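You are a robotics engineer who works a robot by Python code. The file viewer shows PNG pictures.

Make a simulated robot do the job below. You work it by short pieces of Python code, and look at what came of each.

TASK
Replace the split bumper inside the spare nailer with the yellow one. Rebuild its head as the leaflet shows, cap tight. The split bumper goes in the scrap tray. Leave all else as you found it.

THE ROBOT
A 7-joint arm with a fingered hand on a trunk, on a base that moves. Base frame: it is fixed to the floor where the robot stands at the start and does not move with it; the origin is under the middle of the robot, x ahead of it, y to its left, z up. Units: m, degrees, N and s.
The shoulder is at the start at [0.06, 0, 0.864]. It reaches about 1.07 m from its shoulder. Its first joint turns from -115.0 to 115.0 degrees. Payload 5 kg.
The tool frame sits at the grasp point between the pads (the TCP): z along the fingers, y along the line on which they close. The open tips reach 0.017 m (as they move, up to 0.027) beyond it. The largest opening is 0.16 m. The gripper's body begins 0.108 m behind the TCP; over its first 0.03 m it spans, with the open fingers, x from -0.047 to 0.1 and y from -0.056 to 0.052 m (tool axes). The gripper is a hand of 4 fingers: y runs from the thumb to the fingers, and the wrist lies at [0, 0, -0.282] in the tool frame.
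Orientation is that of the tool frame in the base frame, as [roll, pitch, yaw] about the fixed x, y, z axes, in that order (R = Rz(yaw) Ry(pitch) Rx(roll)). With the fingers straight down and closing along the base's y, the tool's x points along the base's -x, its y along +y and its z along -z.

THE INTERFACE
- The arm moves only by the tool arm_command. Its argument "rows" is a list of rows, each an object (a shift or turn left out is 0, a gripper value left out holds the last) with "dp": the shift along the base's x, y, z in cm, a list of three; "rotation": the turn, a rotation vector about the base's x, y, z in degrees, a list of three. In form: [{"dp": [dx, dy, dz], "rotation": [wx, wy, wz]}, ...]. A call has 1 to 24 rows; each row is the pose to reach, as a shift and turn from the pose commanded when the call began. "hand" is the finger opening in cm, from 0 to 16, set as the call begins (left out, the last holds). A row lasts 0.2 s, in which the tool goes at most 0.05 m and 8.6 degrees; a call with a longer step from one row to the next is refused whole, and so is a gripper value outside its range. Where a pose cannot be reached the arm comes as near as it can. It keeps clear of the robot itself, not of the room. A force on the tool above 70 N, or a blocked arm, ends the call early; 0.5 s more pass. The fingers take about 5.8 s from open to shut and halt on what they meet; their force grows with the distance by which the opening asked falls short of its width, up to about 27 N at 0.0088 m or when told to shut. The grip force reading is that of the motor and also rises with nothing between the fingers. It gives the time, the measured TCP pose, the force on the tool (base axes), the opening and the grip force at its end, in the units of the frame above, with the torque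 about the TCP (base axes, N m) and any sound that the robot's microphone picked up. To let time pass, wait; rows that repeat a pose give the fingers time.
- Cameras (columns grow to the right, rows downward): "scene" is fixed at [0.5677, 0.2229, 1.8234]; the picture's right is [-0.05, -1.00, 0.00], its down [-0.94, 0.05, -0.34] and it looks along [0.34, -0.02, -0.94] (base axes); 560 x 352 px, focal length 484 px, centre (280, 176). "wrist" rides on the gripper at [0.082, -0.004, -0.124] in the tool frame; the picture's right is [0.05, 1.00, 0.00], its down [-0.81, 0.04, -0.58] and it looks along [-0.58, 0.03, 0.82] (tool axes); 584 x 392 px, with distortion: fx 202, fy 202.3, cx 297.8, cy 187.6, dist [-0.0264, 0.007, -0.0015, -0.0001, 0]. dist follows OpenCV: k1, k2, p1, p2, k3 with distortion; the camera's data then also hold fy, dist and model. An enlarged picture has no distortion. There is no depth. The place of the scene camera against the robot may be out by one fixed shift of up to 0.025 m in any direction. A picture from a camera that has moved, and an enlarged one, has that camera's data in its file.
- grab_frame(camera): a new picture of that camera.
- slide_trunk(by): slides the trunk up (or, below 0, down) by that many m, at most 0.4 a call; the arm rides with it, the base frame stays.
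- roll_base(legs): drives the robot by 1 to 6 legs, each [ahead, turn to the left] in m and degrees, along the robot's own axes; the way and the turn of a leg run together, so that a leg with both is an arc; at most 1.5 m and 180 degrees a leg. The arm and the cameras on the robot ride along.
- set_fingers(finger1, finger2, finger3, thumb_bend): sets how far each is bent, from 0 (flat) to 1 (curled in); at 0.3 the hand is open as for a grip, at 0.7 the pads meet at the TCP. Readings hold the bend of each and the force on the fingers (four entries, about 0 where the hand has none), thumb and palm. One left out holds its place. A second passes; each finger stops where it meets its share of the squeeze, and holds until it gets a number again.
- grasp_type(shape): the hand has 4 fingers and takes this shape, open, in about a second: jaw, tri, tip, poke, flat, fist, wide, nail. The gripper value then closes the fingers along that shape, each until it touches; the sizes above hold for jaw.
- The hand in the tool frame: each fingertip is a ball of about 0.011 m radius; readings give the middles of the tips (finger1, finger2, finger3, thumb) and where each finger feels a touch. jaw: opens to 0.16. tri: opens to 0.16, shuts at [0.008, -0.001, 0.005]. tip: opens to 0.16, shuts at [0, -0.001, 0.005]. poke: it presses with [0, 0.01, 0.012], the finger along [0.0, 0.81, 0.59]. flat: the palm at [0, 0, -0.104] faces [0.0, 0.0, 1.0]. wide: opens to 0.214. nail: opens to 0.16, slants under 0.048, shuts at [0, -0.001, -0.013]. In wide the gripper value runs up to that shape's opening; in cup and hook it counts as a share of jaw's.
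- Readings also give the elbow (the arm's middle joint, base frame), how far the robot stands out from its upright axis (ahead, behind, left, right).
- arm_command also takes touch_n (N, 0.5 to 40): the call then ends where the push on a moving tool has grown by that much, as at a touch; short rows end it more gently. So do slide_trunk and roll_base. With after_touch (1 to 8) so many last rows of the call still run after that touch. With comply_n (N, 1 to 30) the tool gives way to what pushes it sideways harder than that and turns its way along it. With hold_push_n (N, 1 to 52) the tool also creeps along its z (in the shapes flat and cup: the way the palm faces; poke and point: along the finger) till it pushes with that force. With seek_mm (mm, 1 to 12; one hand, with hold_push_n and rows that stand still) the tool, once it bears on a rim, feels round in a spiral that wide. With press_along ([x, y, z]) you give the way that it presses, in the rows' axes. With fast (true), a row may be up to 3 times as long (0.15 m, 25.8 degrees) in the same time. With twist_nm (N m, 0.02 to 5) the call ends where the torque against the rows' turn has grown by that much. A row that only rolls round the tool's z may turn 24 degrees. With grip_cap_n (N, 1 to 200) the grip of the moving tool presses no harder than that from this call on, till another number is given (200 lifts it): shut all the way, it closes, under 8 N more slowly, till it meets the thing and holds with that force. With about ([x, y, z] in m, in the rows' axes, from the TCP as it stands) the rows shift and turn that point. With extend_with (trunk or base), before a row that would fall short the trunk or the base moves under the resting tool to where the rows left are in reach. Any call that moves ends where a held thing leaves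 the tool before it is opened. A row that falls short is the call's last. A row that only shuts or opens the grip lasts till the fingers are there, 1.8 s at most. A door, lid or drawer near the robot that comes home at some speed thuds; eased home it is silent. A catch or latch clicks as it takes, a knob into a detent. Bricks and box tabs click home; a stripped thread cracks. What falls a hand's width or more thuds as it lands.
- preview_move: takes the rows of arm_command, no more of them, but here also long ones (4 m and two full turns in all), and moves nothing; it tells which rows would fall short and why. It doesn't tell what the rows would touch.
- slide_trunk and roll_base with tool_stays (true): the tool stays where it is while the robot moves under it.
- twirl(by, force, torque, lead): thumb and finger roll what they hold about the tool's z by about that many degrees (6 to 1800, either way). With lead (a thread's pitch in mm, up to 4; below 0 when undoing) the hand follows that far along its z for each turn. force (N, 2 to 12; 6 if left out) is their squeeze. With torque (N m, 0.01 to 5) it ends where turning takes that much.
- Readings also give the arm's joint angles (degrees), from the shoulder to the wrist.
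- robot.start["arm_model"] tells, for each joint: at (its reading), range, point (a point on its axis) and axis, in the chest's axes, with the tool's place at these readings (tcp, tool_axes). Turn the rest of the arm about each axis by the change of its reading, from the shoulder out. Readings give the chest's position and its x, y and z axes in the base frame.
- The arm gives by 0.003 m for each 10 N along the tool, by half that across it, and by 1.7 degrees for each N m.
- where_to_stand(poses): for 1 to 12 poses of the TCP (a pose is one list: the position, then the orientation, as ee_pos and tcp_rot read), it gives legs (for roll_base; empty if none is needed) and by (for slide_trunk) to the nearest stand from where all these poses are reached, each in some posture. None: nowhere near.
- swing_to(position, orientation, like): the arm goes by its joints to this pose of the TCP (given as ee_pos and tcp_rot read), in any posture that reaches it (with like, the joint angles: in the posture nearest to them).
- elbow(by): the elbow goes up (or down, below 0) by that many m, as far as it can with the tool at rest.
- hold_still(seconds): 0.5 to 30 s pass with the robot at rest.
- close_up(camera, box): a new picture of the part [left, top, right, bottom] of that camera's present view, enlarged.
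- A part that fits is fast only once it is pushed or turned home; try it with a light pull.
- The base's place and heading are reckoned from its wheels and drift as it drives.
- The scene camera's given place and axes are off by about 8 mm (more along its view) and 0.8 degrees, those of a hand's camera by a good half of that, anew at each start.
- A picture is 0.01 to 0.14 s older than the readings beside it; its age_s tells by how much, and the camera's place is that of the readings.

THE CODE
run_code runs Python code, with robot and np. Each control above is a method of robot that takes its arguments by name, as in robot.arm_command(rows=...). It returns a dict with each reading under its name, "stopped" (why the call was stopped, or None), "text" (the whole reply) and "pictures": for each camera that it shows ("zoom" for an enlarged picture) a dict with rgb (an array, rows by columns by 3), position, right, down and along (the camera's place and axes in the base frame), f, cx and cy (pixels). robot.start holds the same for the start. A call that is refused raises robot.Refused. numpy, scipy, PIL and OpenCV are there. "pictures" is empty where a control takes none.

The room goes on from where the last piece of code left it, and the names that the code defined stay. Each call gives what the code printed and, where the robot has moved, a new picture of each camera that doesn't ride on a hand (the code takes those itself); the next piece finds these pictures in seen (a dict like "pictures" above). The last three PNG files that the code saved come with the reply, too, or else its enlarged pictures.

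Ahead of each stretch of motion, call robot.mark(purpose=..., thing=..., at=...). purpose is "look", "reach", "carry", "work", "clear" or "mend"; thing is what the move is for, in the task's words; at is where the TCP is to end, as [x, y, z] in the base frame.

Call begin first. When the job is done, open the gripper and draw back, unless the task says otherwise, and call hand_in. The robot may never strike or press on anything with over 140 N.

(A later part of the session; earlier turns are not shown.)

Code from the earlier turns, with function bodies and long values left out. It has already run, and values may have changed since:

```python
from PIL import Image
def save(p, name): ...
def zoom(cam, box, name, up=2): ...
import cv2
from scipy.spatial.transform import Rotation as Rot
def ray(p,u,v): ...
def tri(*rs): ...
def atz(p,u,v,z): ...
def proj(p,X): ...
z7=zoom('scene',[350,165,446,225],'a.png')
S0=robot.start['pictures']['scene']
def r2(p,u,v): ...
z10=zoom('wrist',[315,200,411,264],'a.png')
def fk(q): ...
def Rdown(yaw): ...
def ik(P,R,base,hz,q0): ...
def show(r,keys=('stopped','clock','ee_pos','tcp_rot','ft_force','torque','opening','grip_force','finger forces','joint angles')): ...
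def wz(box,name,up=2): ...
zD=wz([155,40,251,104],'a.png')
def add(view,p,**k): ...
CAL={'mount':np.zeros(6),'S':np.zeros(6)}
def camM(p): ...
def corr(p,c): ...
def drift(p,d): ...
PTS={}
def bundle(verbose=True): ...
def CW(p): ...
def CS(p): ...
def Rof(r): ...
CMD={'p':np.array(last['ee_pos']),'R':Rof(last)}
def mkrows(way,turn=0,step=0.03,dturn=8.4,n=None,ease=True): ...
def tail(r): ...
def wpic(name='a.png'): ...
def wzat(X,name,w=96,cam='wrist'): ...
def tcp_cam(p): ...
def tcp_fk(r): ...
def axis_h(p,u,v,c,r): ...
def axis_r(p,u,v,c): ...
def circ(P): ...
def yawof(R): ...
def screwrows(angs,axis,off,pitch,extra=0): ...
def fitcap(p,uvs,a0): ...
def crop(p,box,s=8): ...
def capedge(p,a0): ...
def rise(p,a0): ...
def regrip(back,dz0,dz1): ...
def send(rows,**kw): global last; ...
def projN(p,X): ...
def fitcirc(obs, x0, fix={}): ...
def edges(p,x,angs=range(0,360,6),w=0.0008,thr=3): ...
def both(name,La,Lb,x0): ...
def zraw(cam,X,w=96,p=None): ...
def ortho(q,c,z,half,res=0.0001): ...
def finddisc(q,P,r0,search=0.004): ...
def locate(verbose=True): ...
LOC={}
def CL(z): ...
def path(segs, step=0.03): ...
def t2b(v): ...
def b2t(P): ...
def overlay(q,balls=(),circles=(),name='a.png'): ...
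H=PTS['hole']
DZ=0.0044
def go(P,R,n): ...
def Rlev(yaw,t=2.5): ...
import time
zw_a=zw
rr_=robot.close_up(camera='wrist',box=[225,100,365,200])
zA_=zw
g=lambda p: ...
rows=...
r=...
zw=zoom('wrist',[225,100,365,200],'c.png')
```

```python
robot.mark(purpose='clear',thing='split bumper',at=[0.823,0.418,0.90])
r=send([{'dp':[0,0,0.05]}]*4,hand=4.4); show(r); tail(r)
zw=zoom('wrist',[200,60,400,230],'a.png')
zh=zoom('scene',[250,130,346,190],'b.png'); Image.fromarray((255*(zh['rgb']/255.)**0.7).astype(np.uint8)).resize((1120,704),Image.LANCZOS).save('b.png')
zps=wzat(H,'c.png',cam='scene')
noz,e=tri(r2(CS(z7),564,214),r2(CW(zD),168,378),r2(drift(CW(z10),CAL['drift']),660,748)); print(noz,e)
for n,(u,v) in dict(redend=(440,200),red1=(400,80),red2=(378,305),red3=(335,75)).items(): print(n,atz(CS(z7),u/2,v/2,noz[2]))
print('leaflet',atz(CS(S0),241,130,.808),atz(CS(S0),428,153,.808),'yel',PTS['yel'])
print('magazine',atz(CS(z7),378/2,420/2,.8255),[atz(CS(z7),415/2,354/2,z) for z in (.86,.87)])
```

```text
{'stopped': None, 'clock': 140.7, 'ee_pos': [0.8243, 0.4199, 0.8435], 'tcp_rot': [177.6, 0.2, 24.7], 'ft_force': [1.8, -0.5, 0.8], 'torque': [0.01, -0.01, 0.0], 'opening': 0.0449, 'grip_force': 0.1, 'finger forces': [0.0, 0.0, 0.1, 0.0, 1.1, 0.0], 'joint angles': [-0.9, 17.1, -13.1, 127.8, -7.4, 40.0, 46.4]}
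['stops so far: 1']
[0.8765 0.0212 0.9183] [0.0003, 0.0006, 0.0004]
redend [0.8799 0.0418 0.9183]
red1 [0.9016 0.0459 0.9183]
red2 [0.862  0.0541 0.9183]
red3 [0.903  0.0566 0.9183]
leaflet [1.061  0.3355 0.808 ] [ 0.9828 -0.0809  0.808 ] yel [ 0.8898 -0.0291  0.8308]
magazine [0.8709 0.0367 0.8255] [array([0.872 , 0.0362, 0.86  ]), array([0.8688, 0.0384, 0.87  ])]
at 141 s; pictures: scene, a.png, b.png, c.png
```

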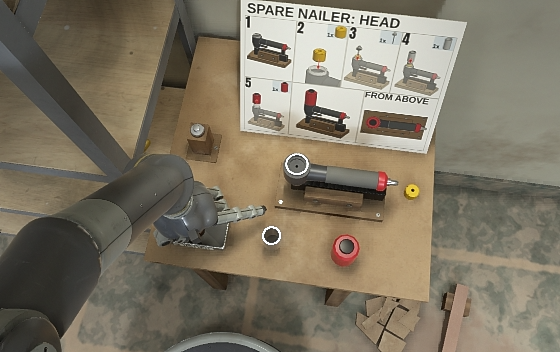

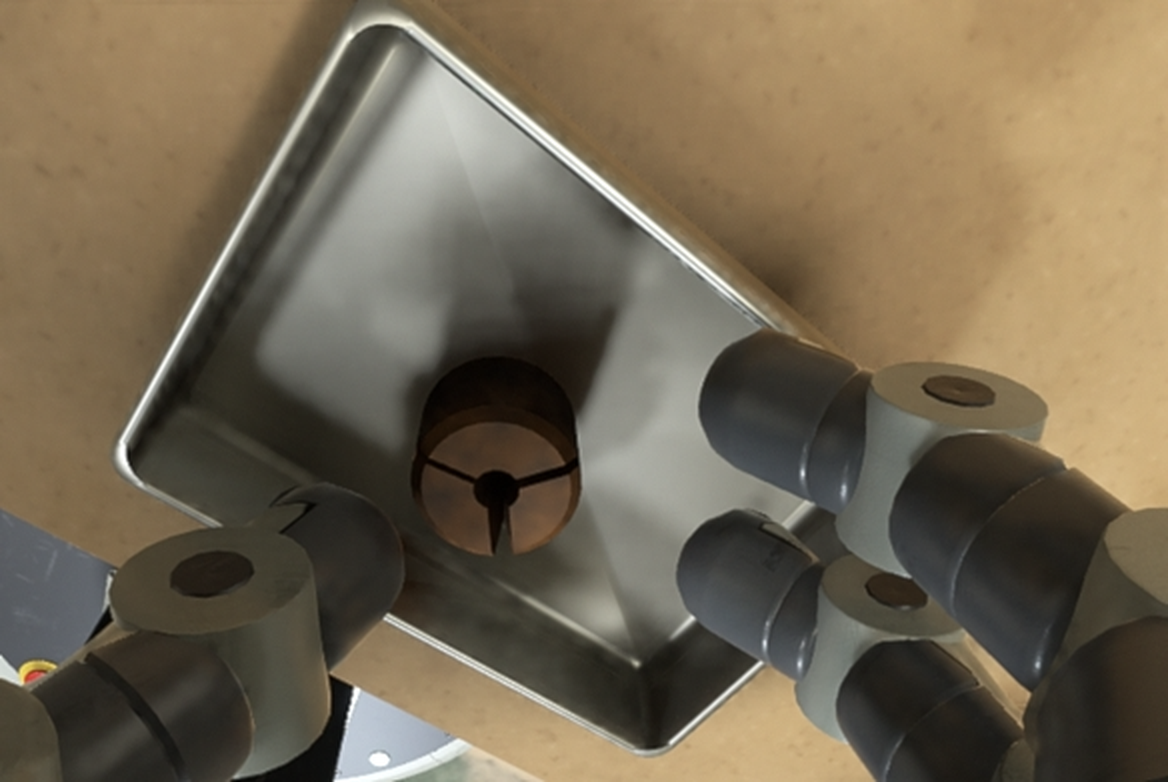

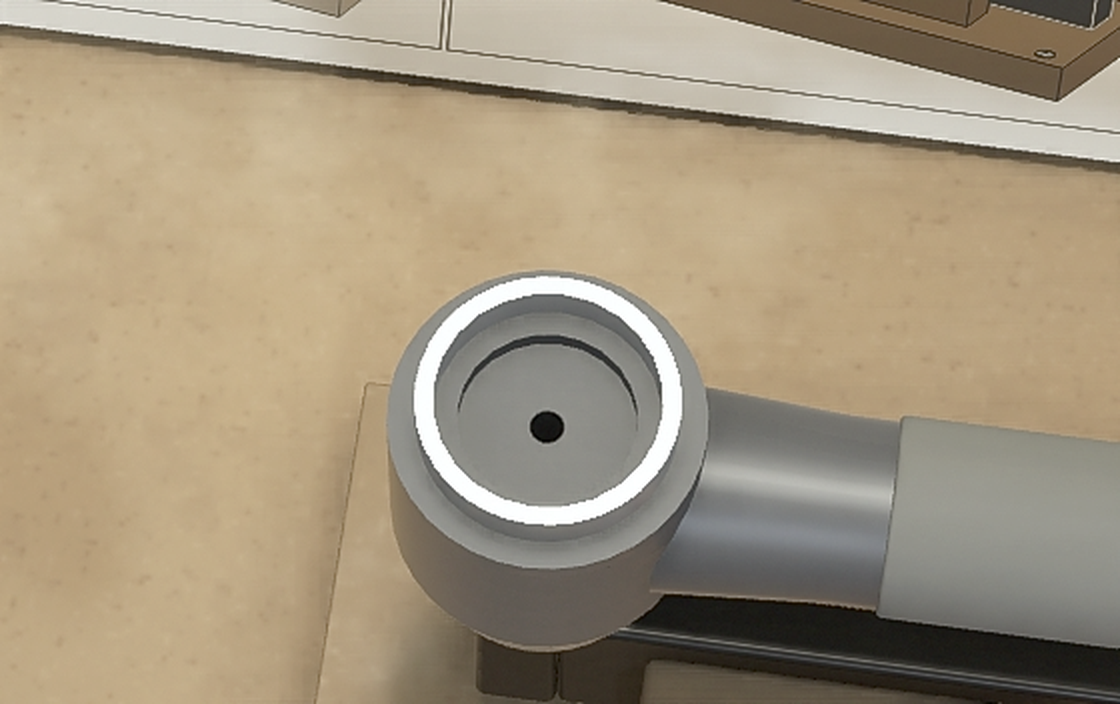

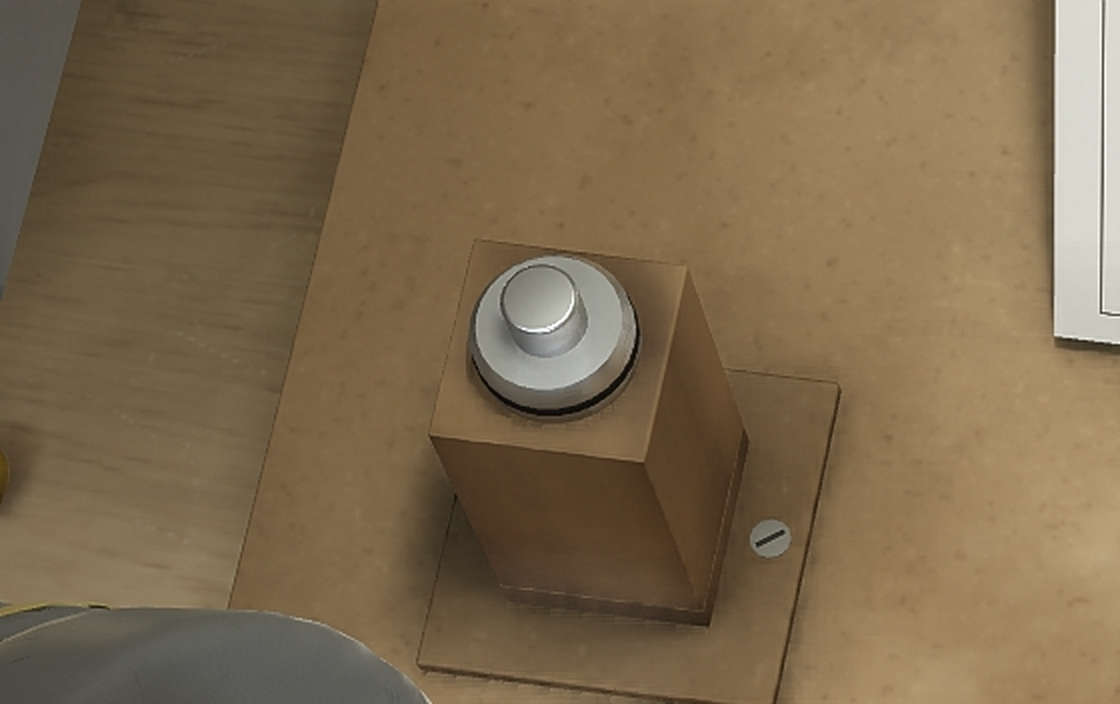

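```python
a=CS(zh)
print('pocket',fitcirc([(a,edges(a,[0.9127,0.2166,0.943,0.0151],angs=range(-70,71,7),w=0.0005))],[0.9127,0.2166,0.943,0.0151],{2:0.943}))
print('floor',fitcirc([(a,[(547,343),(500,355),(600,360),(465,395),(632,398)])],[0.9127,0.2166,0.94,0.0151],{0:0.9127}))
print('guide',fitcirc([(a,[(529.5,427),(564.5,427),(547,411),(547,443.5)])],[0.9127,0.2166,0.94,0.003],{0:0.9127}))
print('neck',fitcirc([(a,edges(a,[0.9127,0.2166,0.951,0.0187],w=0.0006))],[0.9127,0.2166,0.951,0.0187],{2:0.951}))
Y=PTS['yel']; OFFB=np.array([0.0112,-0.001,0])
tp=Y-Rdown(-60)@OFFB; print(tp)
robot.mark(purpose='reach',thing='yellow bumper',at=[float(tp[0]),float(tp[1]),0.826])
def path2(segs):
    # segs: (waypoints, R at the end or None, step)
    p0=CMD['p'].copy(); R0=CMD['R'].copy(); rows=[]; cur=p0.copy(); Rc=R0.copy()
    for j,(way,R,st) in enumerate(segs):
        R=Rc if R is None else R; rv=Rot.from_matrix(R@Rc.T).as_rotvec(degrees=True)
        pts=np.array([cur]+[np.array(w,float) for w in way]); s=np.r_[0,np.cumsum(np.linalg.norm(np.diff(pts,axis=0),axis=1))]
        n=max(int(np.ceil(s[-1]/st)),int(np.ceil(np.linalg.norm(rv)/8.4)),1); w=[1.]*n
        if j==0: w=[.5]+w
        if j==len(segs)-1: w=w+[.5]
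        for t in np.cumsum(w)/np.sum(w):
            P=np.array([np.interp(t*s[-1],s,pts[:,i]) for i in range(3)]); Rt=Rot.from_rotvec(rv*t,degrees=True).as_matrix()@Rc
            rows.append({'dp':[float(x) for x in (P-p0)*100],'rotation':[float(x) for x in Rot.from_matrix(Rt@R0.T).as_rotvec(degrees=True)]})
        cur=pts[-1]; Rc=R
    return rows
rows=path2([([[0.823,0.418,0.92]],None,0.03),([[0.824,0.40,0.97],[0.83,0.35,1.0],[0.87,0.08,1.0],[tp[0],tp[1]+0.02,0.985],[tp[0],tp[1],0.95]],Rdown(-60),0.04),([[tp[0],tp[1],0.87]],None,0.028)])
print(len(rows),robot.preview_move(rows=rows)['text'])
r=send(rows,hand=4.4); show(r); tail(r); print(r['fingertips'])
locate()
W=wpic('a.png'); zw=wzat(Y-[0,0,0.01],'c.png'); zs=zoom('scene',[340,140,470,222],'b.png')
```

```text
pocket (array([0.9126, 0.2168, 0.943 , 0.0148]), 0.055)
floor (array([0.9127, 0.2168, 0.9396, 0.0147]), 0.087)
guide (array([0.9127, 0.2168, 0.9388, 0.0029]), 0.0)
neck (array([0.9127, 0.2168, 0.951 , 0.0187]), 0.083)
[ 0.8834 -0.0199  0.8308]
21 every row is in reach
fingertips at the last pose, as now bent (base frame): [[0.871, -0.061, 0.864], [0.856, -0.035, 0.864], [0.761, -0.055, 0.885], [0.915, -0.002, 0.866]]
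{'stopped': None, 'clock': 145.4, 'ee_pos': [0.8819, -0.02, 0.8699], 'tcp_rot': [-179.7, 0.1, -59.9], 'ft_force': [0.1, -0.5, -0.2], 'torque': [0.0, -0.02, 0.0], 'opening': 0.044, 'grip_force': 0.0, 'finger forces': [0.0, 0.0, 0.0, 0.1, 0.1, 0.0], 'joint angles': [33.5, 51.6, -32.5, 69.5, 5.3, 78.4, 66.2]}
['stops so far: 1']
[[0.0301, 0.0324, 0.0062], [0.0003, 0.0316, 0.0051], [-0.0293, 0.1251, -0.0149], [0.0003, -0.0347, 0.0041]]
  sBL [ 0.4 -4.2] 0.15;  sFL [-4.1 -0.3] 0.19;  sBR [-3.8  0.9] 0.3;  sFR [-0.8  0.4] 0.43;  sSt [-0.6  0.4] 0.35;
  TCP by landmarks [ 0.8834 -0.0195  0.8706] [-179.9     0.09  -59.8 ] n 1 res [-0.1 -0.1] cmd [ 0.8834 -0.0199  0.87  ] fk [ 0.8834 -0.0203  0.8705]
at 145 s; pictures: scene, a.png, c.png, b.png
```

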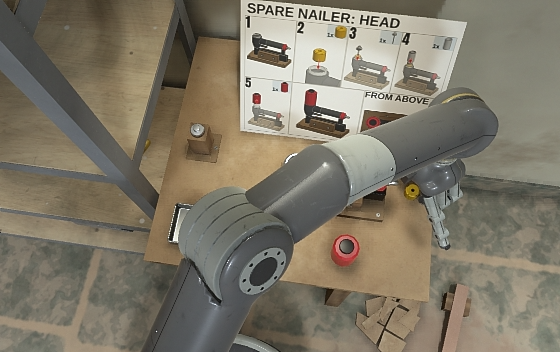

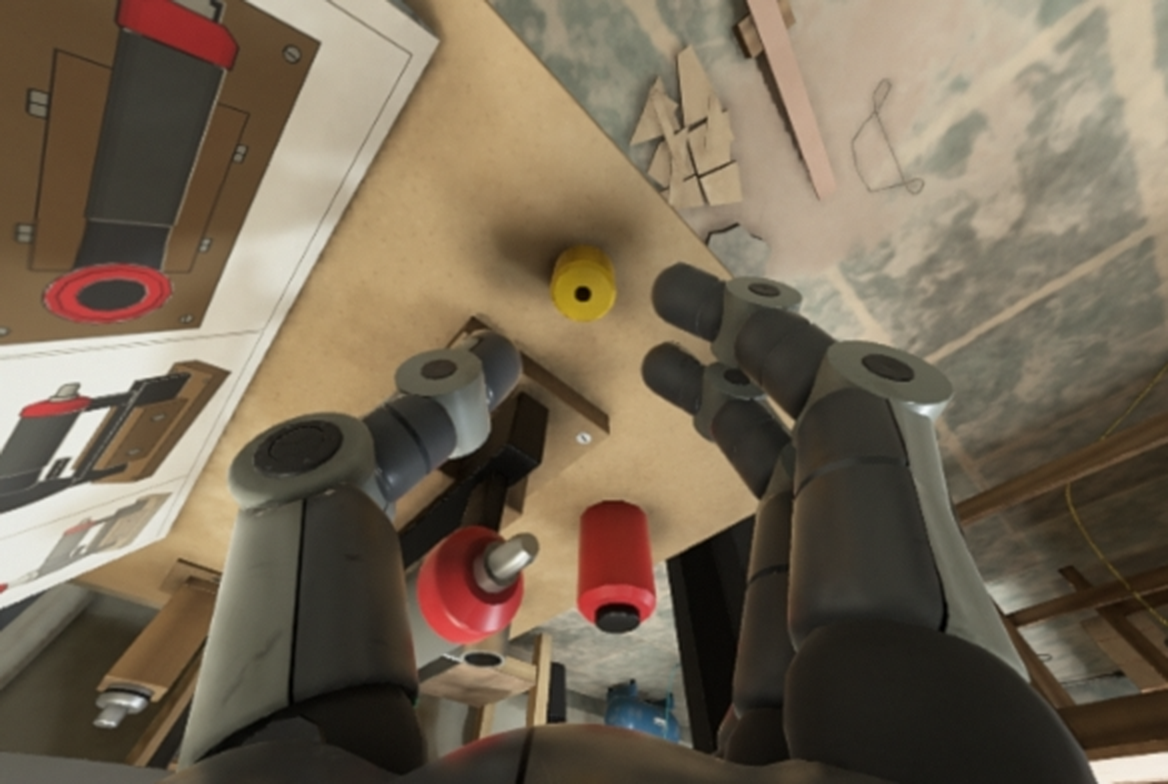

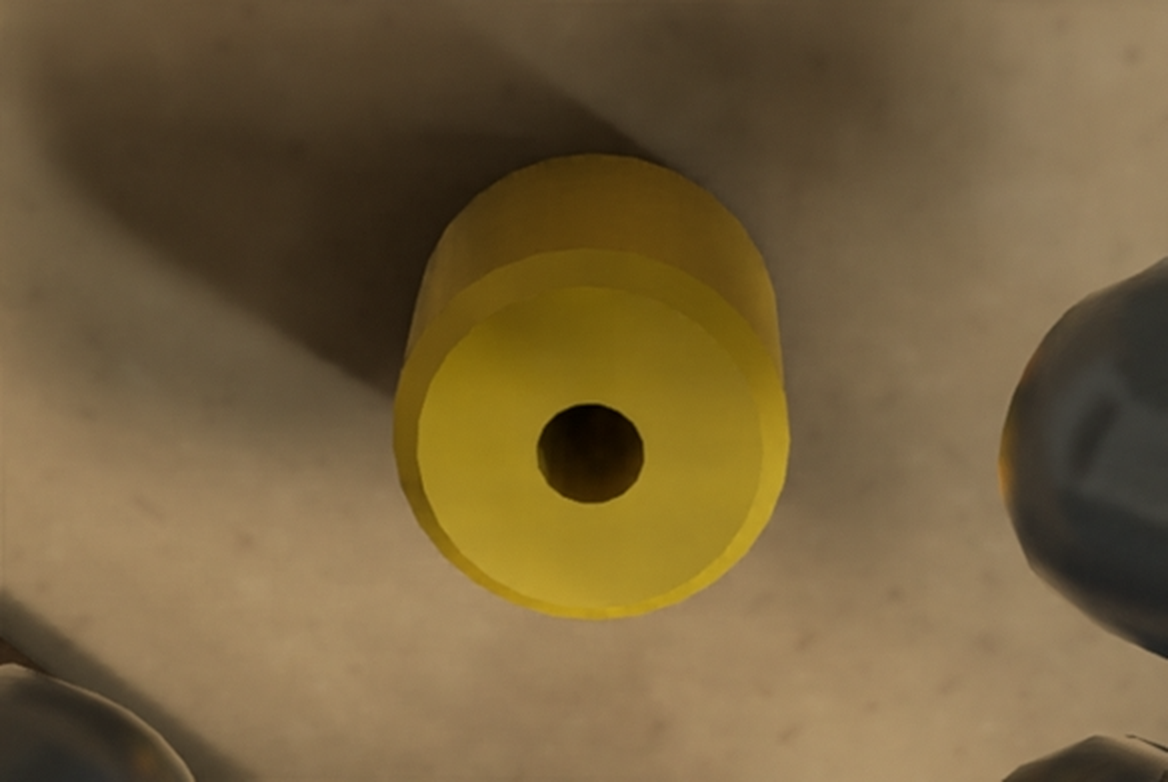

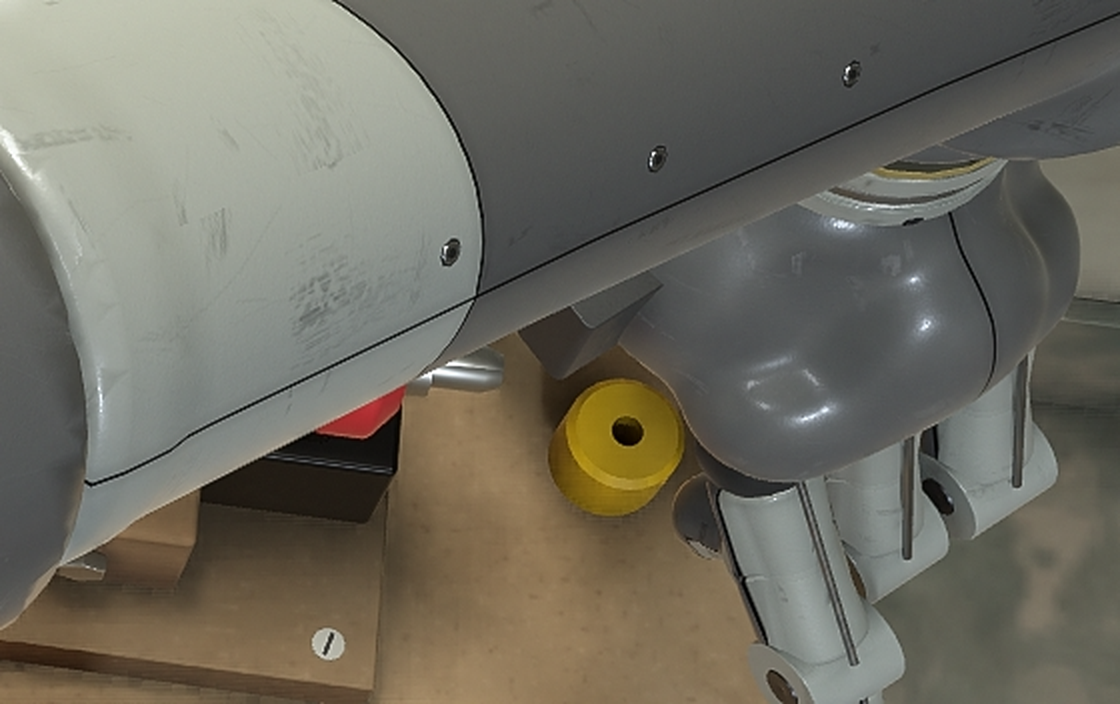

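```python
a,b=CS(z7),CL(zw)
yo=both('outer',[(650,297),(811,302),(731,226),(730,376)],[(394,435),(790,438),(592,249),(590,620)],[Y[0],Y[1],0.828,0.0145])
yt=both('top',[(663,296),(802,298),(733,361)],[(417,450),(763,450),(592,286),(590,606)],[Y[0],Y[1],0.83,0.0125])
yh=both('hole',[(712,296),(754,296),(733,276),(733,316)],[(537,453),(644,453),(591,403),(591,503)],[Y[0],Y[1],0.83,0.004])
yb=both('bottom',[(626,335),(706,411),(650,388),(760,393)],[(597,153),(480,193),(715,203),(440,240),(755,247)],[Y[0],Y[1],0.808,0.0145])
print(b2t(yt[:3]))
d=yt[:3]-t2b(OFFB); print(d)
assert np.linalg.norm(d[:2])<0.003
P=CMD['p']+[d[0],d[1],0]; P[2]=yo[2]-DZ-0.0012+0.004-0.0005; print(P)
r=send(go(P,CMD['R'],7),touch_n=4,hand=3.8); show(r); tail(r)
assert not r['stopped']
r=send([{'dp':[0,0,0]}]*2,hand=0,grip_cap_n=8); show(r); tail(r); print(r['fingertips'],r.get('touch'),r.get('mean force'))
locate()
W=wpic('a.png'); zw=zoom('wrist',[240,130,340,197],'c.png')
```

```text
outer [ 0.8897 -0.0289  0.8286  0.0145] 0.047
top [ 0.8899 -0.0289  0.8305  0.0125] 0.054
hole [ 0.8898 -0.029   0.8307  0.0038] 0.037
bottom [ 0.8898 -0.0289  0.8072  0.0143] 0.136
[ 0.0114 -0.0008  0.0401]
[-0.     -0.0002 -0.0401]
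[ 0.8833 -0.0202  0.8265]
{'stopped': None, 'clock': 147.5, 'ee_pos': [0.8831, -0.0195, 0.8267], 'tcp_rot': [-179.8, 0.1, -59.9], 'ft_force': [0.6, 0.6, -1.0], 'torque': [0.0, 0.0, 0.0], 'opening': 0.0387, 'grip_force': 0.0, 'finger forces': [0.0, 0.0, 0.0, 0.0, 0.0, 0.1], 'joint angles': [33.8, 54.7, -31.5, 70.5, 8.4, 73.6, 67.1]}
['stops so far: 1']
{'stopped': None, 'clock': 150.0, 'ee_pos': [0.883, -0.0193, 0.827], 'tcp_rot': [-179.8, 0.0, -59.9], 'ft_force': [0.6, 0.3, 0.2], 'torque': [0.01, 0.02, 0.01], 'opening': 0.0176, 'grip_force': 5.5, 'finger forces': [2.1, 1.1, 0.0, 0.1, 3.5, 0.0], 'joint angles': [33.8, 54.6, -31.5, 70.6, 8.4, 73.6, 67.1]}
['stops so far: 1']
[[0.0302, 0.0107, 0.0061], [-0.0005, 0.0196, 0.0058], [-0.0291, 0.112, -0.0037], [0.0001, -0.0234, 0.004]] [[0.0218, 0.0057, 0.0055], [0.0044, 0.0111, 0.0062], None, [0.0063, -0.015, 0.004]] [-0.17, 0.01, 0.32]
  sBL [ 4.1 -4.6] 0.2;  sFL [-2.5  3.1] 0.19;  sBR [-3.6  0.3] 0.26;  sFR [-1.9 -0.4] 0.37;  sSt [-2.3 -1.8] 0.34;
  TCP by landmarks [ 0.8831 -0.0206  0.8287] [-179.96    0.02  -59.79] n 0 res [] cmd [ 0.8833 -0.0202  0.8265] fk [ 0.8847 -0.0198  0.8273]
at 150 s; pictures: scene, a.png, c.png
```

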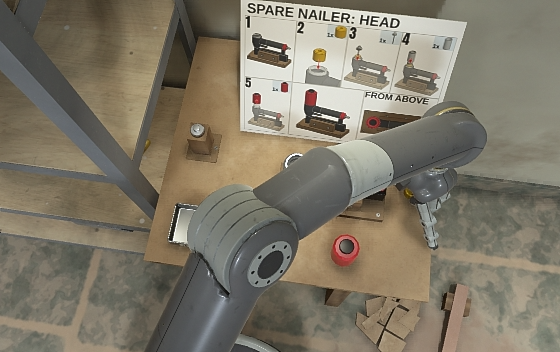

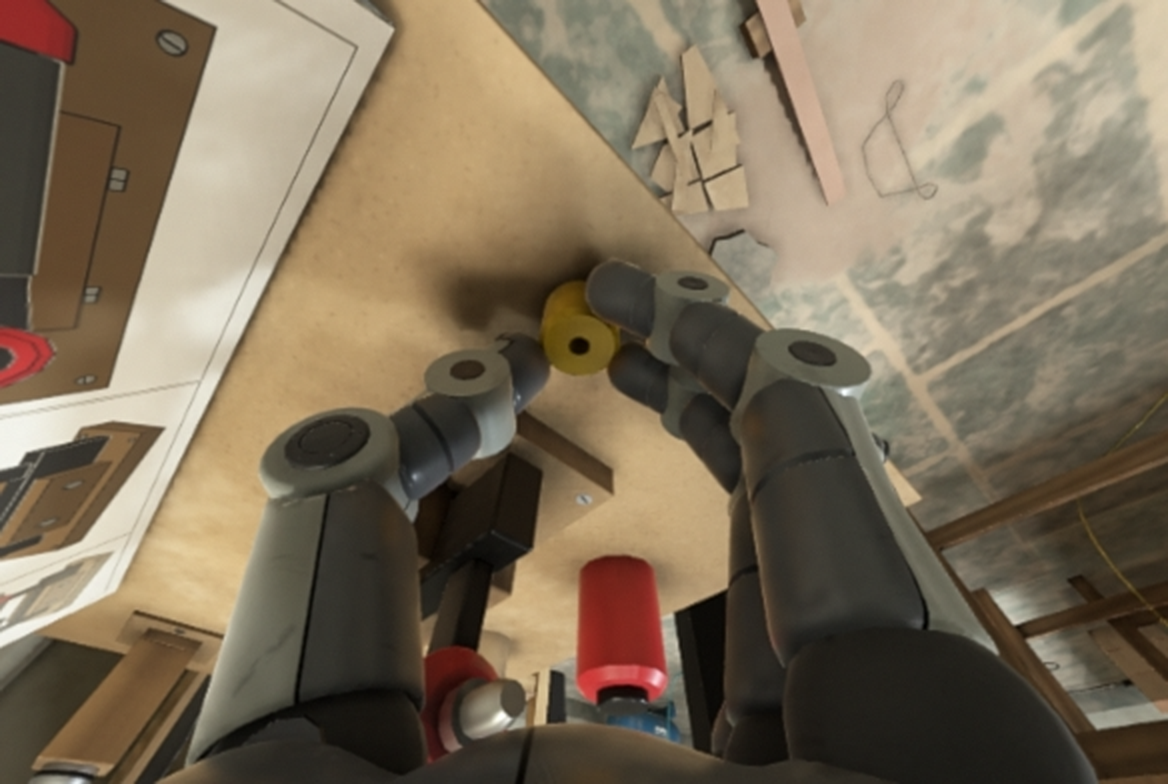

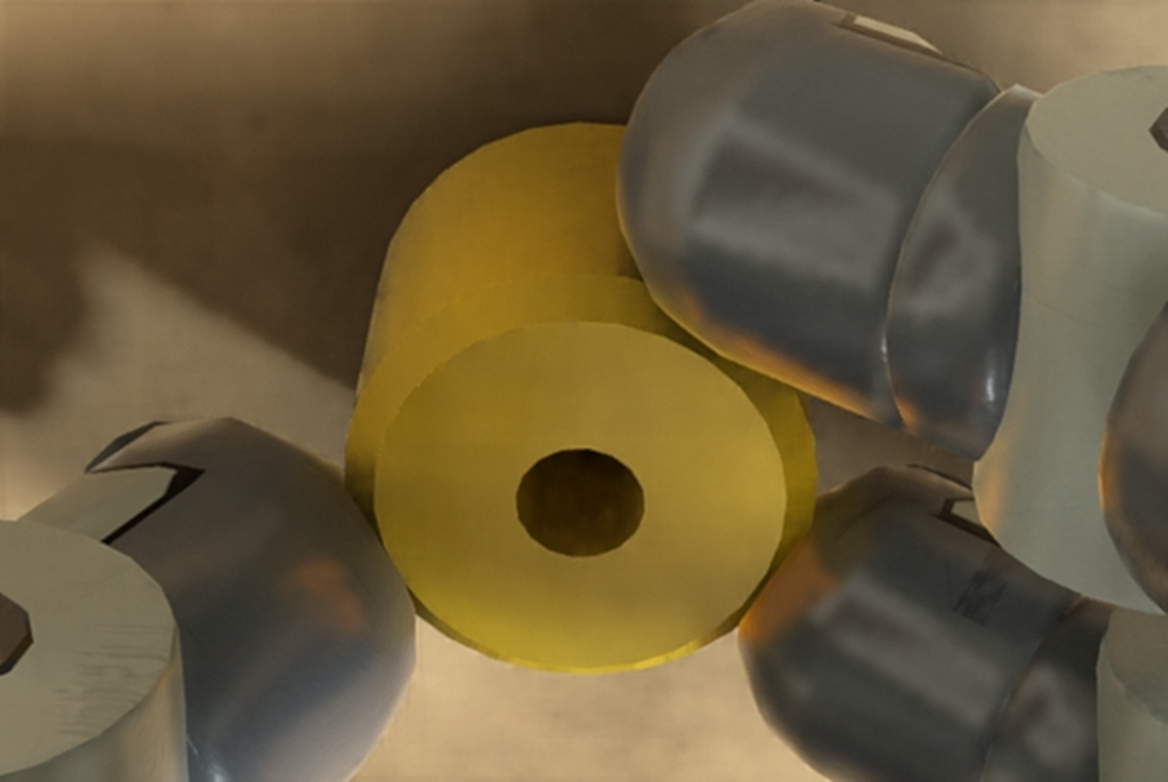

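```python
zy0=zw; LOCy=dict(LOC)
robot.mark(purpose='carry',thing='yellow bumper',at=[0.9012,0.2146,0.961])
r=send([{'dp':[0,0,z]} for z in (0.3,1.0,2.0,3.0)]); show(r); print(r['fingertips'],r.get('touch'))
zw=zoom('wrist',[240,130,340,197],'c.png')
g=lambda p: cv2.cvtColor(np.ascontiguousarray(p['rgb']),cv2.COLOR_RGB2GRAY).astype(np.float32)[200:300,240:340]
sft=cv2.phaseCorrelate(g(zy0),g(zw)); print(sft)
if np.hypot(*sft[0])<4:
    p=CMD['p']
    rows=path2([([[p[0],p[1],0.95]],None,0.03),([[p[0],p[1]+0.01,0.985],[0.888,0.04,1.01],[0.899,0.19,1.015],[0.9012,0.2146,1.0]],Rdown(0),0.035),([[0.9012,0.2146,0.982]],None,0.015)])
    print(len(rows),robot.preview_move(rows=rows)['text'])
    r=send(rows); show(r); tail(r); print(r['fingertips'],r.get('touch'))
    locate()
    zw=zoom('wrist',[240,130,340,197],'c.png'); zw2=zoom('wrist',[240,108,340,175],'a.png'); zs=zoom('scene',[250,130,346,190],'b.png')
```

```text
{'stopped': None, 'clock': 151.3, 'ee_pos': [0.8839, -0.02, 0.8568], 'tcp_rot': [-179.8, 0.0, -59.9], 'ft_force': [0.4, 0.1, 0.7], 'torque': [0.0, -0.01, -0.01], 'opening': 0.0166, 'grip_force': 5.8, 'finger forces': [2.6, 1.9, 0.1, 0.1, 4.7, 0.0], 'joint angles': [33.5, 52.6, -32.3, 69.9, 6.4, 76.8, 66.5]}
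[[0.0302, 0.0107, 0.0061], [-0.0005, 0.0196, 0.0058], [-0.0298, 0.1038, 0.0004], [0.0001, -0.0234, 0.004]] [[0.0221, 0.0063, 0.0066], [0.0038, 0.0109, 0.0058], None, [0.0061, -0.0151, 0.0038]]
((-0.23375440486677235, -1.0474589066998732), 0.866219677734375)
16 every row is in reach
fingertips at the last pose, as now bent (base frame): [[0.932, 0.205, 0.976], [0.902, 0.196, 0.976], [0.872, 0.112, 0.982], [0.902, 0.239, 0.978]]
{'stopped': None, 'clock': 155.0, 'ee_pos': [0.9013, 0.216, 0.9837], 'tcp_rot': [-179.8, 0.1, -0.1], 'ft_force': [0.5, -0.8, -0.7], 'torque': [0.03, 0.01, 0.05], 'opening': 0.0161, 'grip_force': 5.8, 'finger forces': [2.7, 2.0, 0.0, 0.0, 4.9, 0.0], 'joint angles': [15.2, 24.0, -22.9, 94.3, -10.9, 75.5, 33.4]}
['stops so far: 1']
[[0.0302, 0.0107, 0.0061], [-0.0005, 0.0196, 0.0058], [-0.0298, 0.0965, 0.0044], [0.0001, -0.0234, 0.004]] [[0.0228, 0.0056, 0.0059], [0.0035, 0.011, 0.0059], None, [0.0062, -0.0146, 0.0038]]
  sBL [ 0.1 -0.1] 0.54;  sFL [-0.5  2.2] 0.24;  sBR [-0.2 -0.7] 0.5;  sFR [1.8 0.5] 0.13;
  TCP by landmarks [0.9013 0.2157 0.9833] [-179.75    0.25   -0.01] n 2 res [ 0.1  0.2 -0.1 -0.3] cmd [0.9012 0.2146 0.982 ] fk [0.9026 0.2153 0.9818]
at 155 s; pictures: scene, c.png, a.png, b.png
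```

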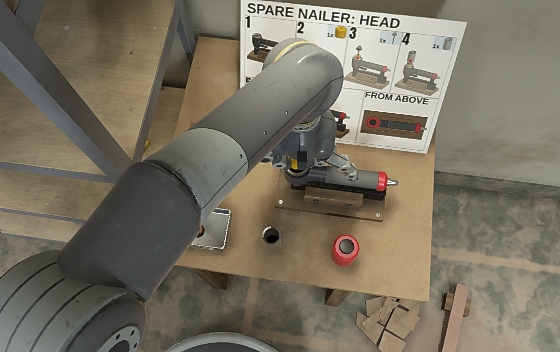

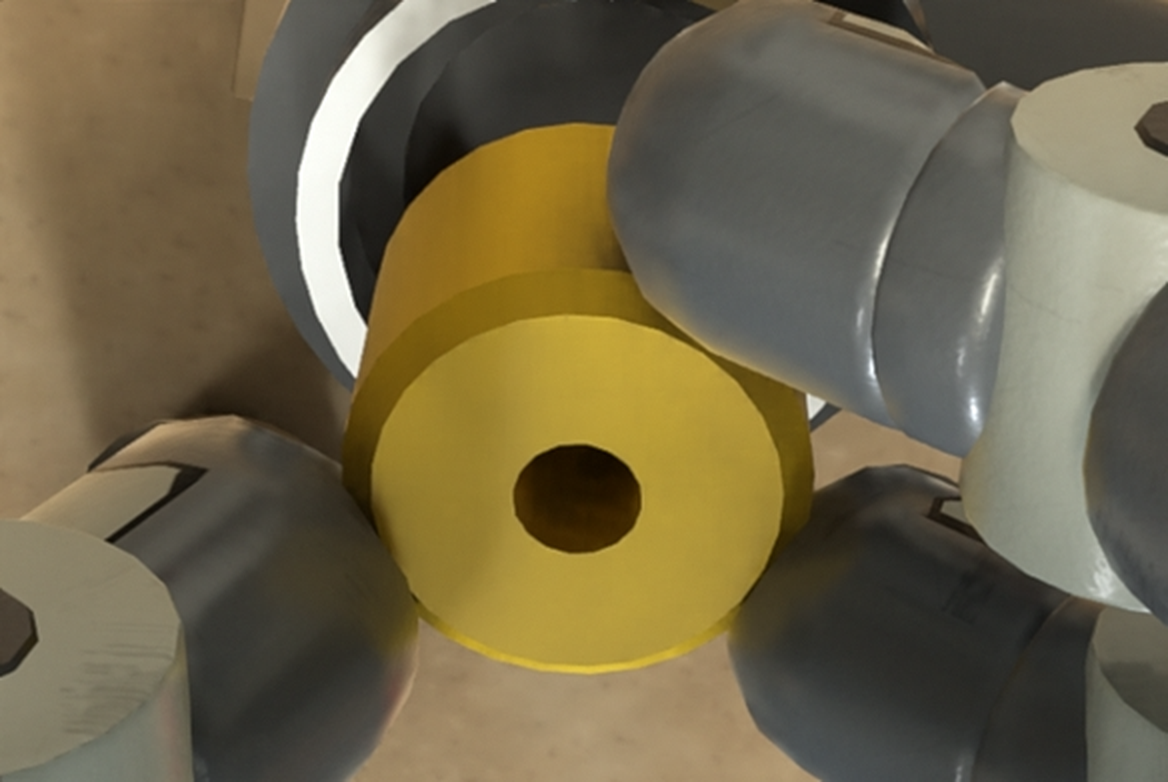

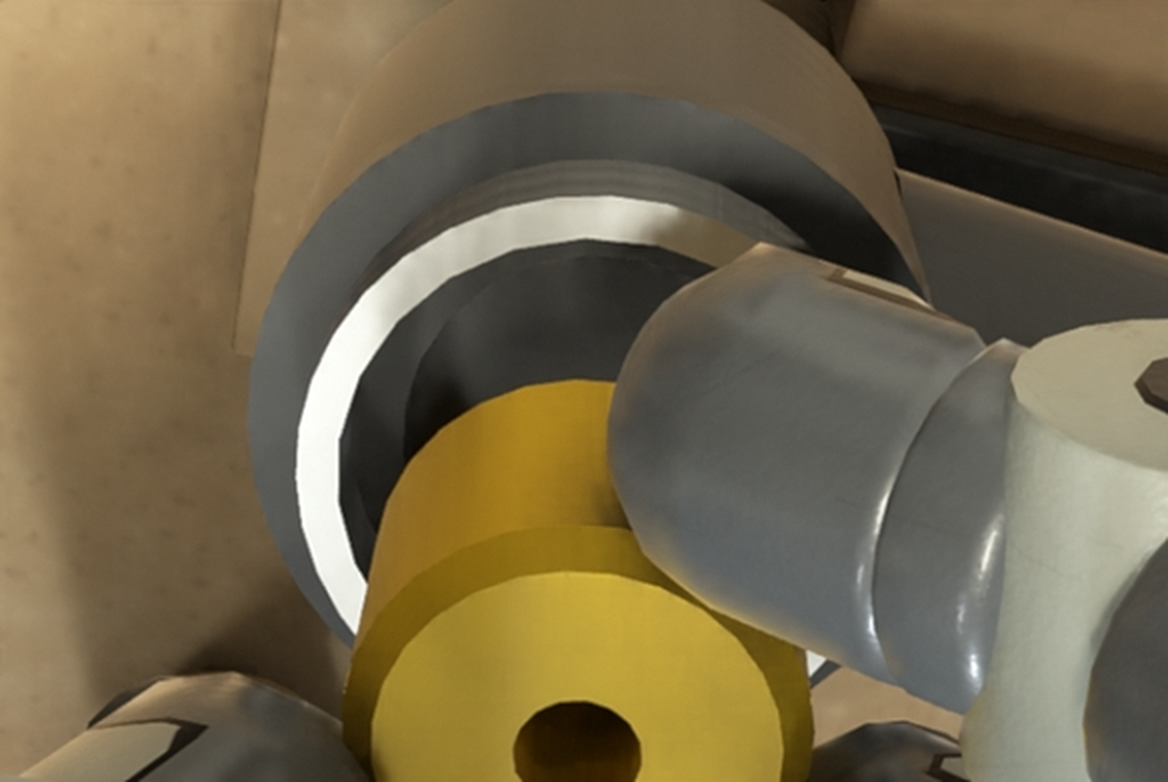

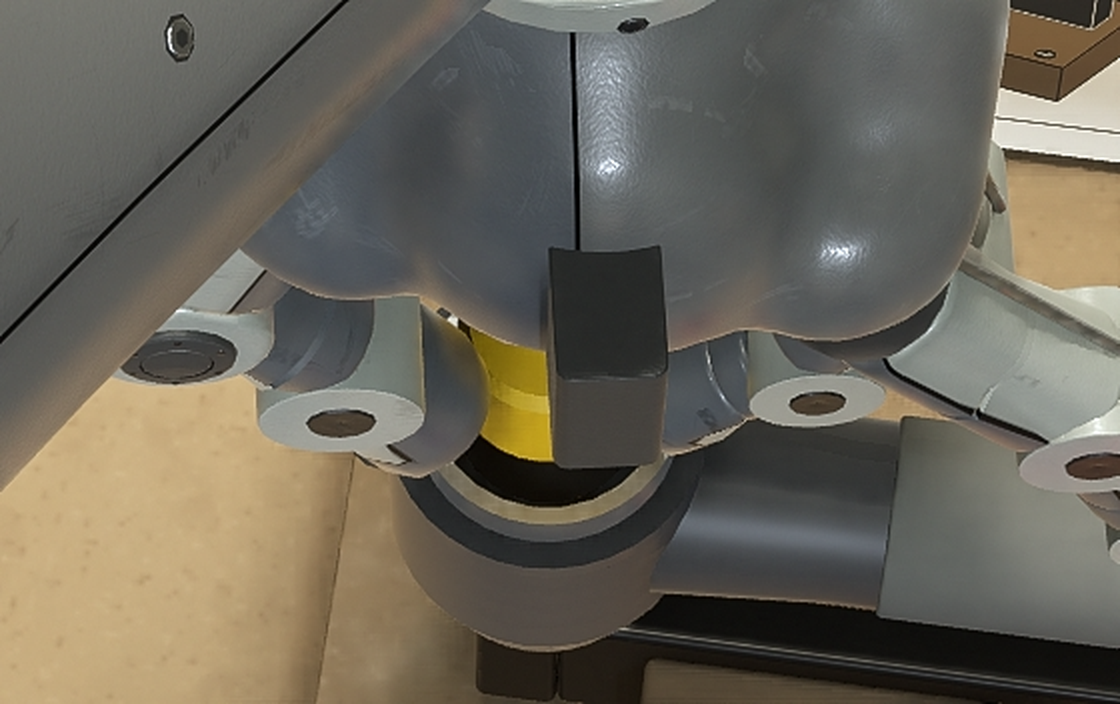

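```python
def efit(obs,x0,fix={},w=0.0008,it=2):
    x=np.array(x0,float)
    for k in range(it):
        L=[(p,edges(p,x,angs=angs,w=w if k==0 else 0.0004)) for p,angs in obs]
        x,e=fitcirc(L,x,fix)
        L=[(p,[uv for uv in l if abs(np.linalg.norm(atz(p,uv[0]/2,uv[1]/2,x[2])[:2]-x[:2])-x[3])<max(2*e,0.08)/1000]) for p,l in L]
        x,e=fitcirc(L,x,fix)
    return x,e,[len(l) for p,l in L]
a,b,b2=CS(zs),CL(zw),CL(zw2)
print('neck in ',efit([(b2,range(-15,115,4))],[0.9127,0.2168,0.951,0.0187],{2:0.951,3:0.0187}))
print('neck out',efit([(b2,range(-15,115,4))],[0.9127,0.2168,0.951,0.0218],{2:0.951,3:0.0218}))
print('shoulder',efit([(b2,range(-60,115,4))],[0.9127,0.2168,0.943,0.0263],{3:0.0263}))
c0=t2b([0.0112,-0.001,-0.003])
top=efit([(b,list(range(-20,340,5)))],np.r_[c0,0.0125],{3:0.0125},w=0.001); print('top',top,b2t(top[0][:3]))
bot=fitcirc([(b,[(580,123),(505,137),(450,168),(410,207),(390,245)]),(a,[(548,461),(520,456),(495,443)])],[0.9127,0.2168,0.963,0.0145],{3:0.0145}); print('bottom',bot)
b0=corr(CW(zy0),LOCy['x']); t0=efit([(b0,list(range(-20,340,5)))],np.r_[LOCy['p']+LOCy['R']@[0.0112,-0.001,-0.003],0.0125],{3:0.0125},w=0.001); print(t0,LOCy['R'].T@(t0[0][:3]-LOCy['p']))
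print(fitcirc([(b0,[(580,122),(505,136),(450,167),(410,207),(390,245)])],[Y[0],Y[1],0.808,0.0145],{2:t0[0][2]-0.0235,3:0.0145}))
print(fitcirc([(b,[(580,123),(505,137),(450,168),(410,207),(390,245)])],[Y[0],0.2168,0.808,0.0145],{2:top[0][2]-0.0235,3:0.0145}))
```

```text
neck in  (array([0.9131, 0.2168, 0.951 , 0.0187]), 0.056, [32])
neck out (array([0.913 , 0.2167, 0.951 , 0.0218]), 0.031, [32])
shoulder (array([0.9135, 0.2167, 0.9441, 0.0263]), 0.034, [41])
top (array([0.9124, 0.217 , 0.9868, 0.0125]), 0.131, [60]) [ 0.011  -0.0013 -0.0036]
bottom (array([0.912 , 0.2169, 0.9625, 0.0145]), 0.073)
(array([ 0.8891, -0.0287,  0.831 ,  0.0125]), 0.079, [60]) [ 0.01   -0.0011 -0.0022]
(array([ 0.8895, -0.0291,  0.8075,  0.0145]), 0.022)
(array([0.9124, 0.2169, 0.9633, 0.0145]), 0.03)
at 155 s; pictures: none, as the robot has not moved
```

```python
r=send([{'dp':[0.06,-0.01,-z]} for z in (0.4,0.9,1.4,1.7,1.85,2.0,2.1,2.2,2.3,2.4)],touch_n=2); show(r); tail(r); print(r['fingertips'],r.get('touch'))
locate()
zw=zoom('wrist',[235,122,345,196],'c.png'); zs=zoom('scene',[250,130,346,190],'b.png')
a,b=CS(zs),CL(zw)
print('neck out',efit([(b,range(-5,80,4))],[0.9127,0.2168,0.951,0.0218],{2:0.951,3:0.0218}))
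top=efit([(b,list(range(-20,340,5)))],np.r_[t2b([0.011,-0.0013,-0.0036]),0.0125],{3:0.0125},w=0.001); print('top',top,b2t(top[0][:3]))
```

```text
{'stopped': "stopped in row 8: the force on the tool changed by as much as was asked; the commanded pose now lies on the row's line, as far along as the tool got", 'clock': 157.0, 'ee_pos': [0.9028, 0.2159, 0.9629], 'tcp_rot': [-179.7, 0.1, -0.1], 'ft_force': [-0.2, -0.3, 0.0], 'torque': [-0.04, 0.01, 0.0], 'opening': 0.0159, 'grip_force': 5.9, 'finger forces': [2.9, 2.1, 0.0, 0.0, 5.2, 0.0], 'joint angles': [15.4, 25.2, -22.6, 95.5, -9.3, 72.6, 34.0]}
['stops so far: 1', "stopped in row 8: the force on the tool changed by as much as was asked; the commanded pose now lies on the row's line, as far along as the tool got"]
[[0.0302, 0.0107, 0.0061], [-0.0005, 0.0196, 0.0058], [-0.0298, 0.0965, 0.0044], [0.0001, -0.0234, 0.004]] [[0.0228, 0.0064, 0.0059], [0.004, 0.0114, 0.0057], None, [0.0064, -0.0154, 0.0043]]
  sBL [-0.1 -1.2] 0.56;  sFL [ 3.  -0.9] 0.24;  sBR [-0.3 -0.8] 0.49;  sFR [4.7 0.5] 0.17;
  TCP by landmarks [0.9022 0.2157 0.9634] [-179.77    0.11   -0.08] n 2 res [-0.3  0.3  0.2 -0.3] cmd [0.9018 0.2145 0.9628] fk [0.9037 0.2153 0.9628]
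neck out (array([0.9128, 0.2167, 0.951 , 0.0218]), 0.036, [22])
top (array([0.9128, 0.2171, 0.9664, 0.0125]), 0.081, [59]) [ 0.0106 -0.0013 -0.003 ]
at 157 s; pictures: scene, c.png, b.png
```

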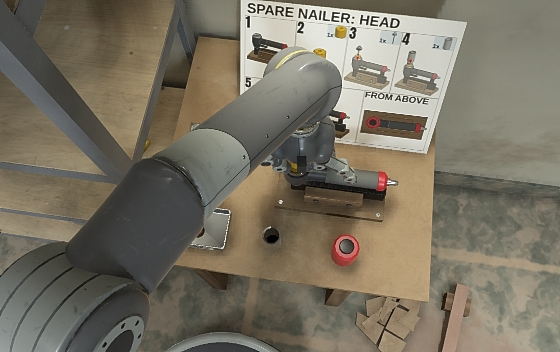

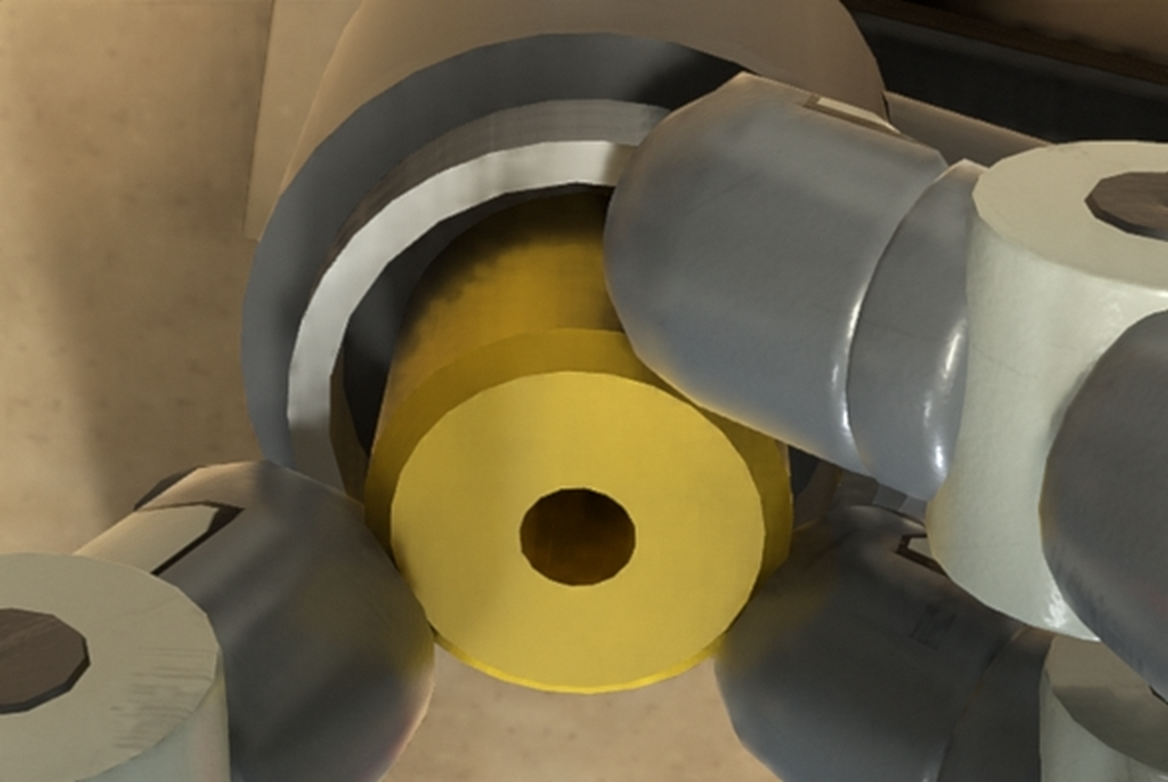

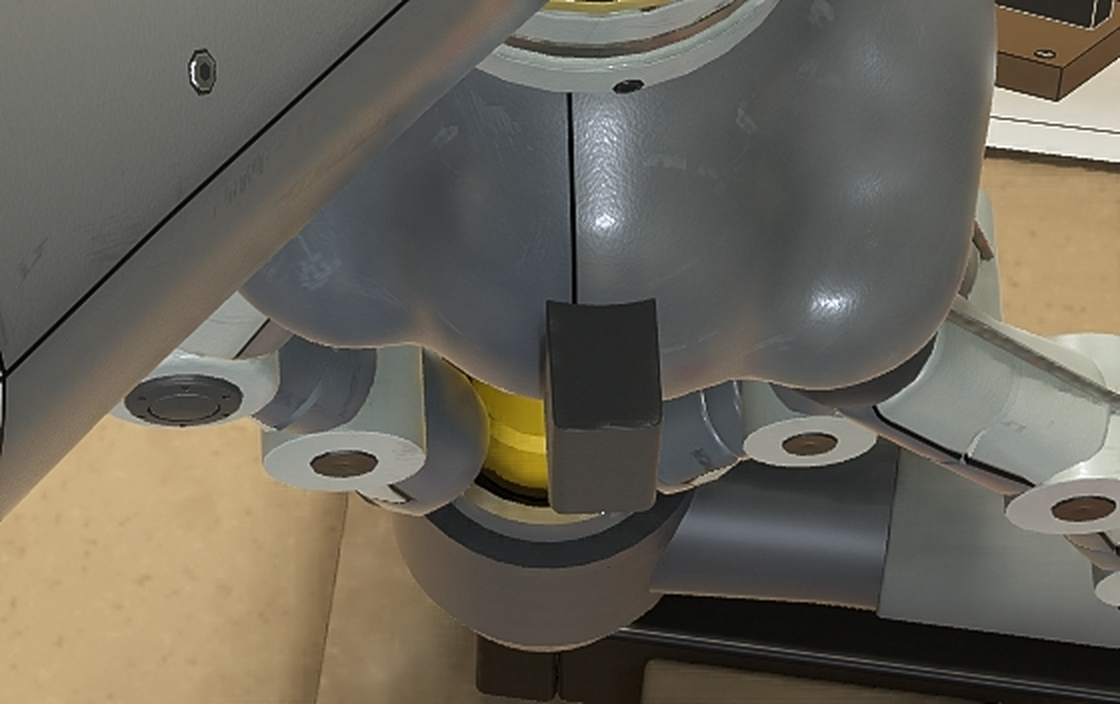

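```python
r=send([{'dp':[0,-0.03,-0.06]},{'dp':[0,-0.03,-0.13]},{'dp':[0,-0.03,-0.13]},{'dp':[0,-0.03,-0.13]}]); show(r); print(r['fingertips'],r.get('touch'),r.get('mean force'))
def meas_bumper(name='c.png',c0=None):
    locate()
    zw=wzat([0.9127,0.2168,0.957],name,110); b=CL(zw)
    print('neck out',efit([(b,range(-5,80,4))],[0.9127,0.2168,0.951,0.0218],{2:0.951,3:0.0218}))
    for z0 in (0.963,0.966):
        top=efit([(b,list(range(-20,340,5)))],[0.9128,0.2169,z0,0.0125],{3:0.0125},w=0.001); print('top',top)
    return zw
meas_bumper('a.png')
robot.mark(purpose='clear',thing='yellow bumper',at=[0.9018,0.2142,0.99])
r=send([{'dp':[0,0,0]}]*4,hand=4.0); show(r); tail(r)
zw=meas_bumper(); zs=zoom('scene',[250,130,346,190],'b.png')
```

```text
{'stopped': None, 'clock': 158.2, 'ee_pos': [0.9029, 0.2156, 0.9627], 'tcp_rot': [-179.8, 0.1, -0.1], 'ft_force': [0.7, -0.8, 2.2], 'torque': [-0.06, -0.03, -0.02], 'opening': 0.0156, 'grip_force': 7.6, 'finger forces': [4.8, 4.0, 0.0, 0.1, 6.8, 0.0], 'joint angles': [15.4, 25.2, -22.6, 95.6, -9.2, 72.4, 34.1]}
[[0.0298, 0.0091, 0.005], [0.0002, 0.0182, 0.0056], [-0.0304, 0.0946, 0.0045], [0.0001, -0.0234, 0.004]] [[0.024, 0.006, 0.0087], [0.0039, 0.0111, 0.0096], None, [0.0051, -0.0153, 0.0045]] [-0.16, -0.26, 2.06]
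  sBL [-0.1 -1.2] 0.56;  sFL [ 3.1 -0.8] 0.23;  sBR [-0.3 -0.8] 0.49;  sFR [-3.4  1.2] 0.16;
  TCP by landmarks [0.9023 0.2155 0.9632] [-179.85    0.05   -0.07] n 2 res [-0.3  0.3  0.2 -0.3] cmd [0.9018 0.2142 0.9615] fk [0.9037 0.2153 0.9622]
neck out (array([0.9128, 0.2168, 0.951 , 0.0218]), 0.028, [22])
top (array([0.9123, 0.2168, 0.9646, 0.0125]), 0.087, [57])
top (array([0.9128, 0.2168, 0.966 , 0.0125]), 0.092, [61])
{'stopped': None, 'clock': 160.0, 'ee_pos': [0.9032, 0.2159, 0.961], 'tcp_rot': [-179.7, 0.2, -0.1], 'ft_force': [0.5, 0.5, -0.3], 'torque': [0.02, -0.03, 0.0], 'opening': 0.0402, 'grip_force': 0.1, 'finger forces': [0.0, 0.0, 0.0, 0.0, 0.0, 0.0], 'joint angles': [15.4, 25.3, -22.6, 95.6, -9.2, 72.4, 34.0]}
['stops so far: 1']
  sBL [-1.  -0.7] 0.56;  sFL [ 2.  -0.4] 0.24;  sBR [-1.4 -0.3] 0.48;  sFR [-1.9  3.8] 0.24;
  TCP by landmarks [0.9021 0.2157 0.9622] [-179.79    0.06   -0.09] n 2 res [-0.3  0.5  0.3 -0.6] cmd [0.9018 0.2142 0.9615] fk [0.9036 0.2153 0.9612]
neck out (array([0.9127, 0.2168, 0.951 , 0.0218]), 0.033, [22])
top (array([0.9138, 0.217 , 0.9655, 0.0125]), 0.157, [58])
top (array([0.9145, 0.217 , 0.9673, 0.0125]), 0.184, [36])
at 160 s; pictures: scene, a.png, c.png, b.png
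```

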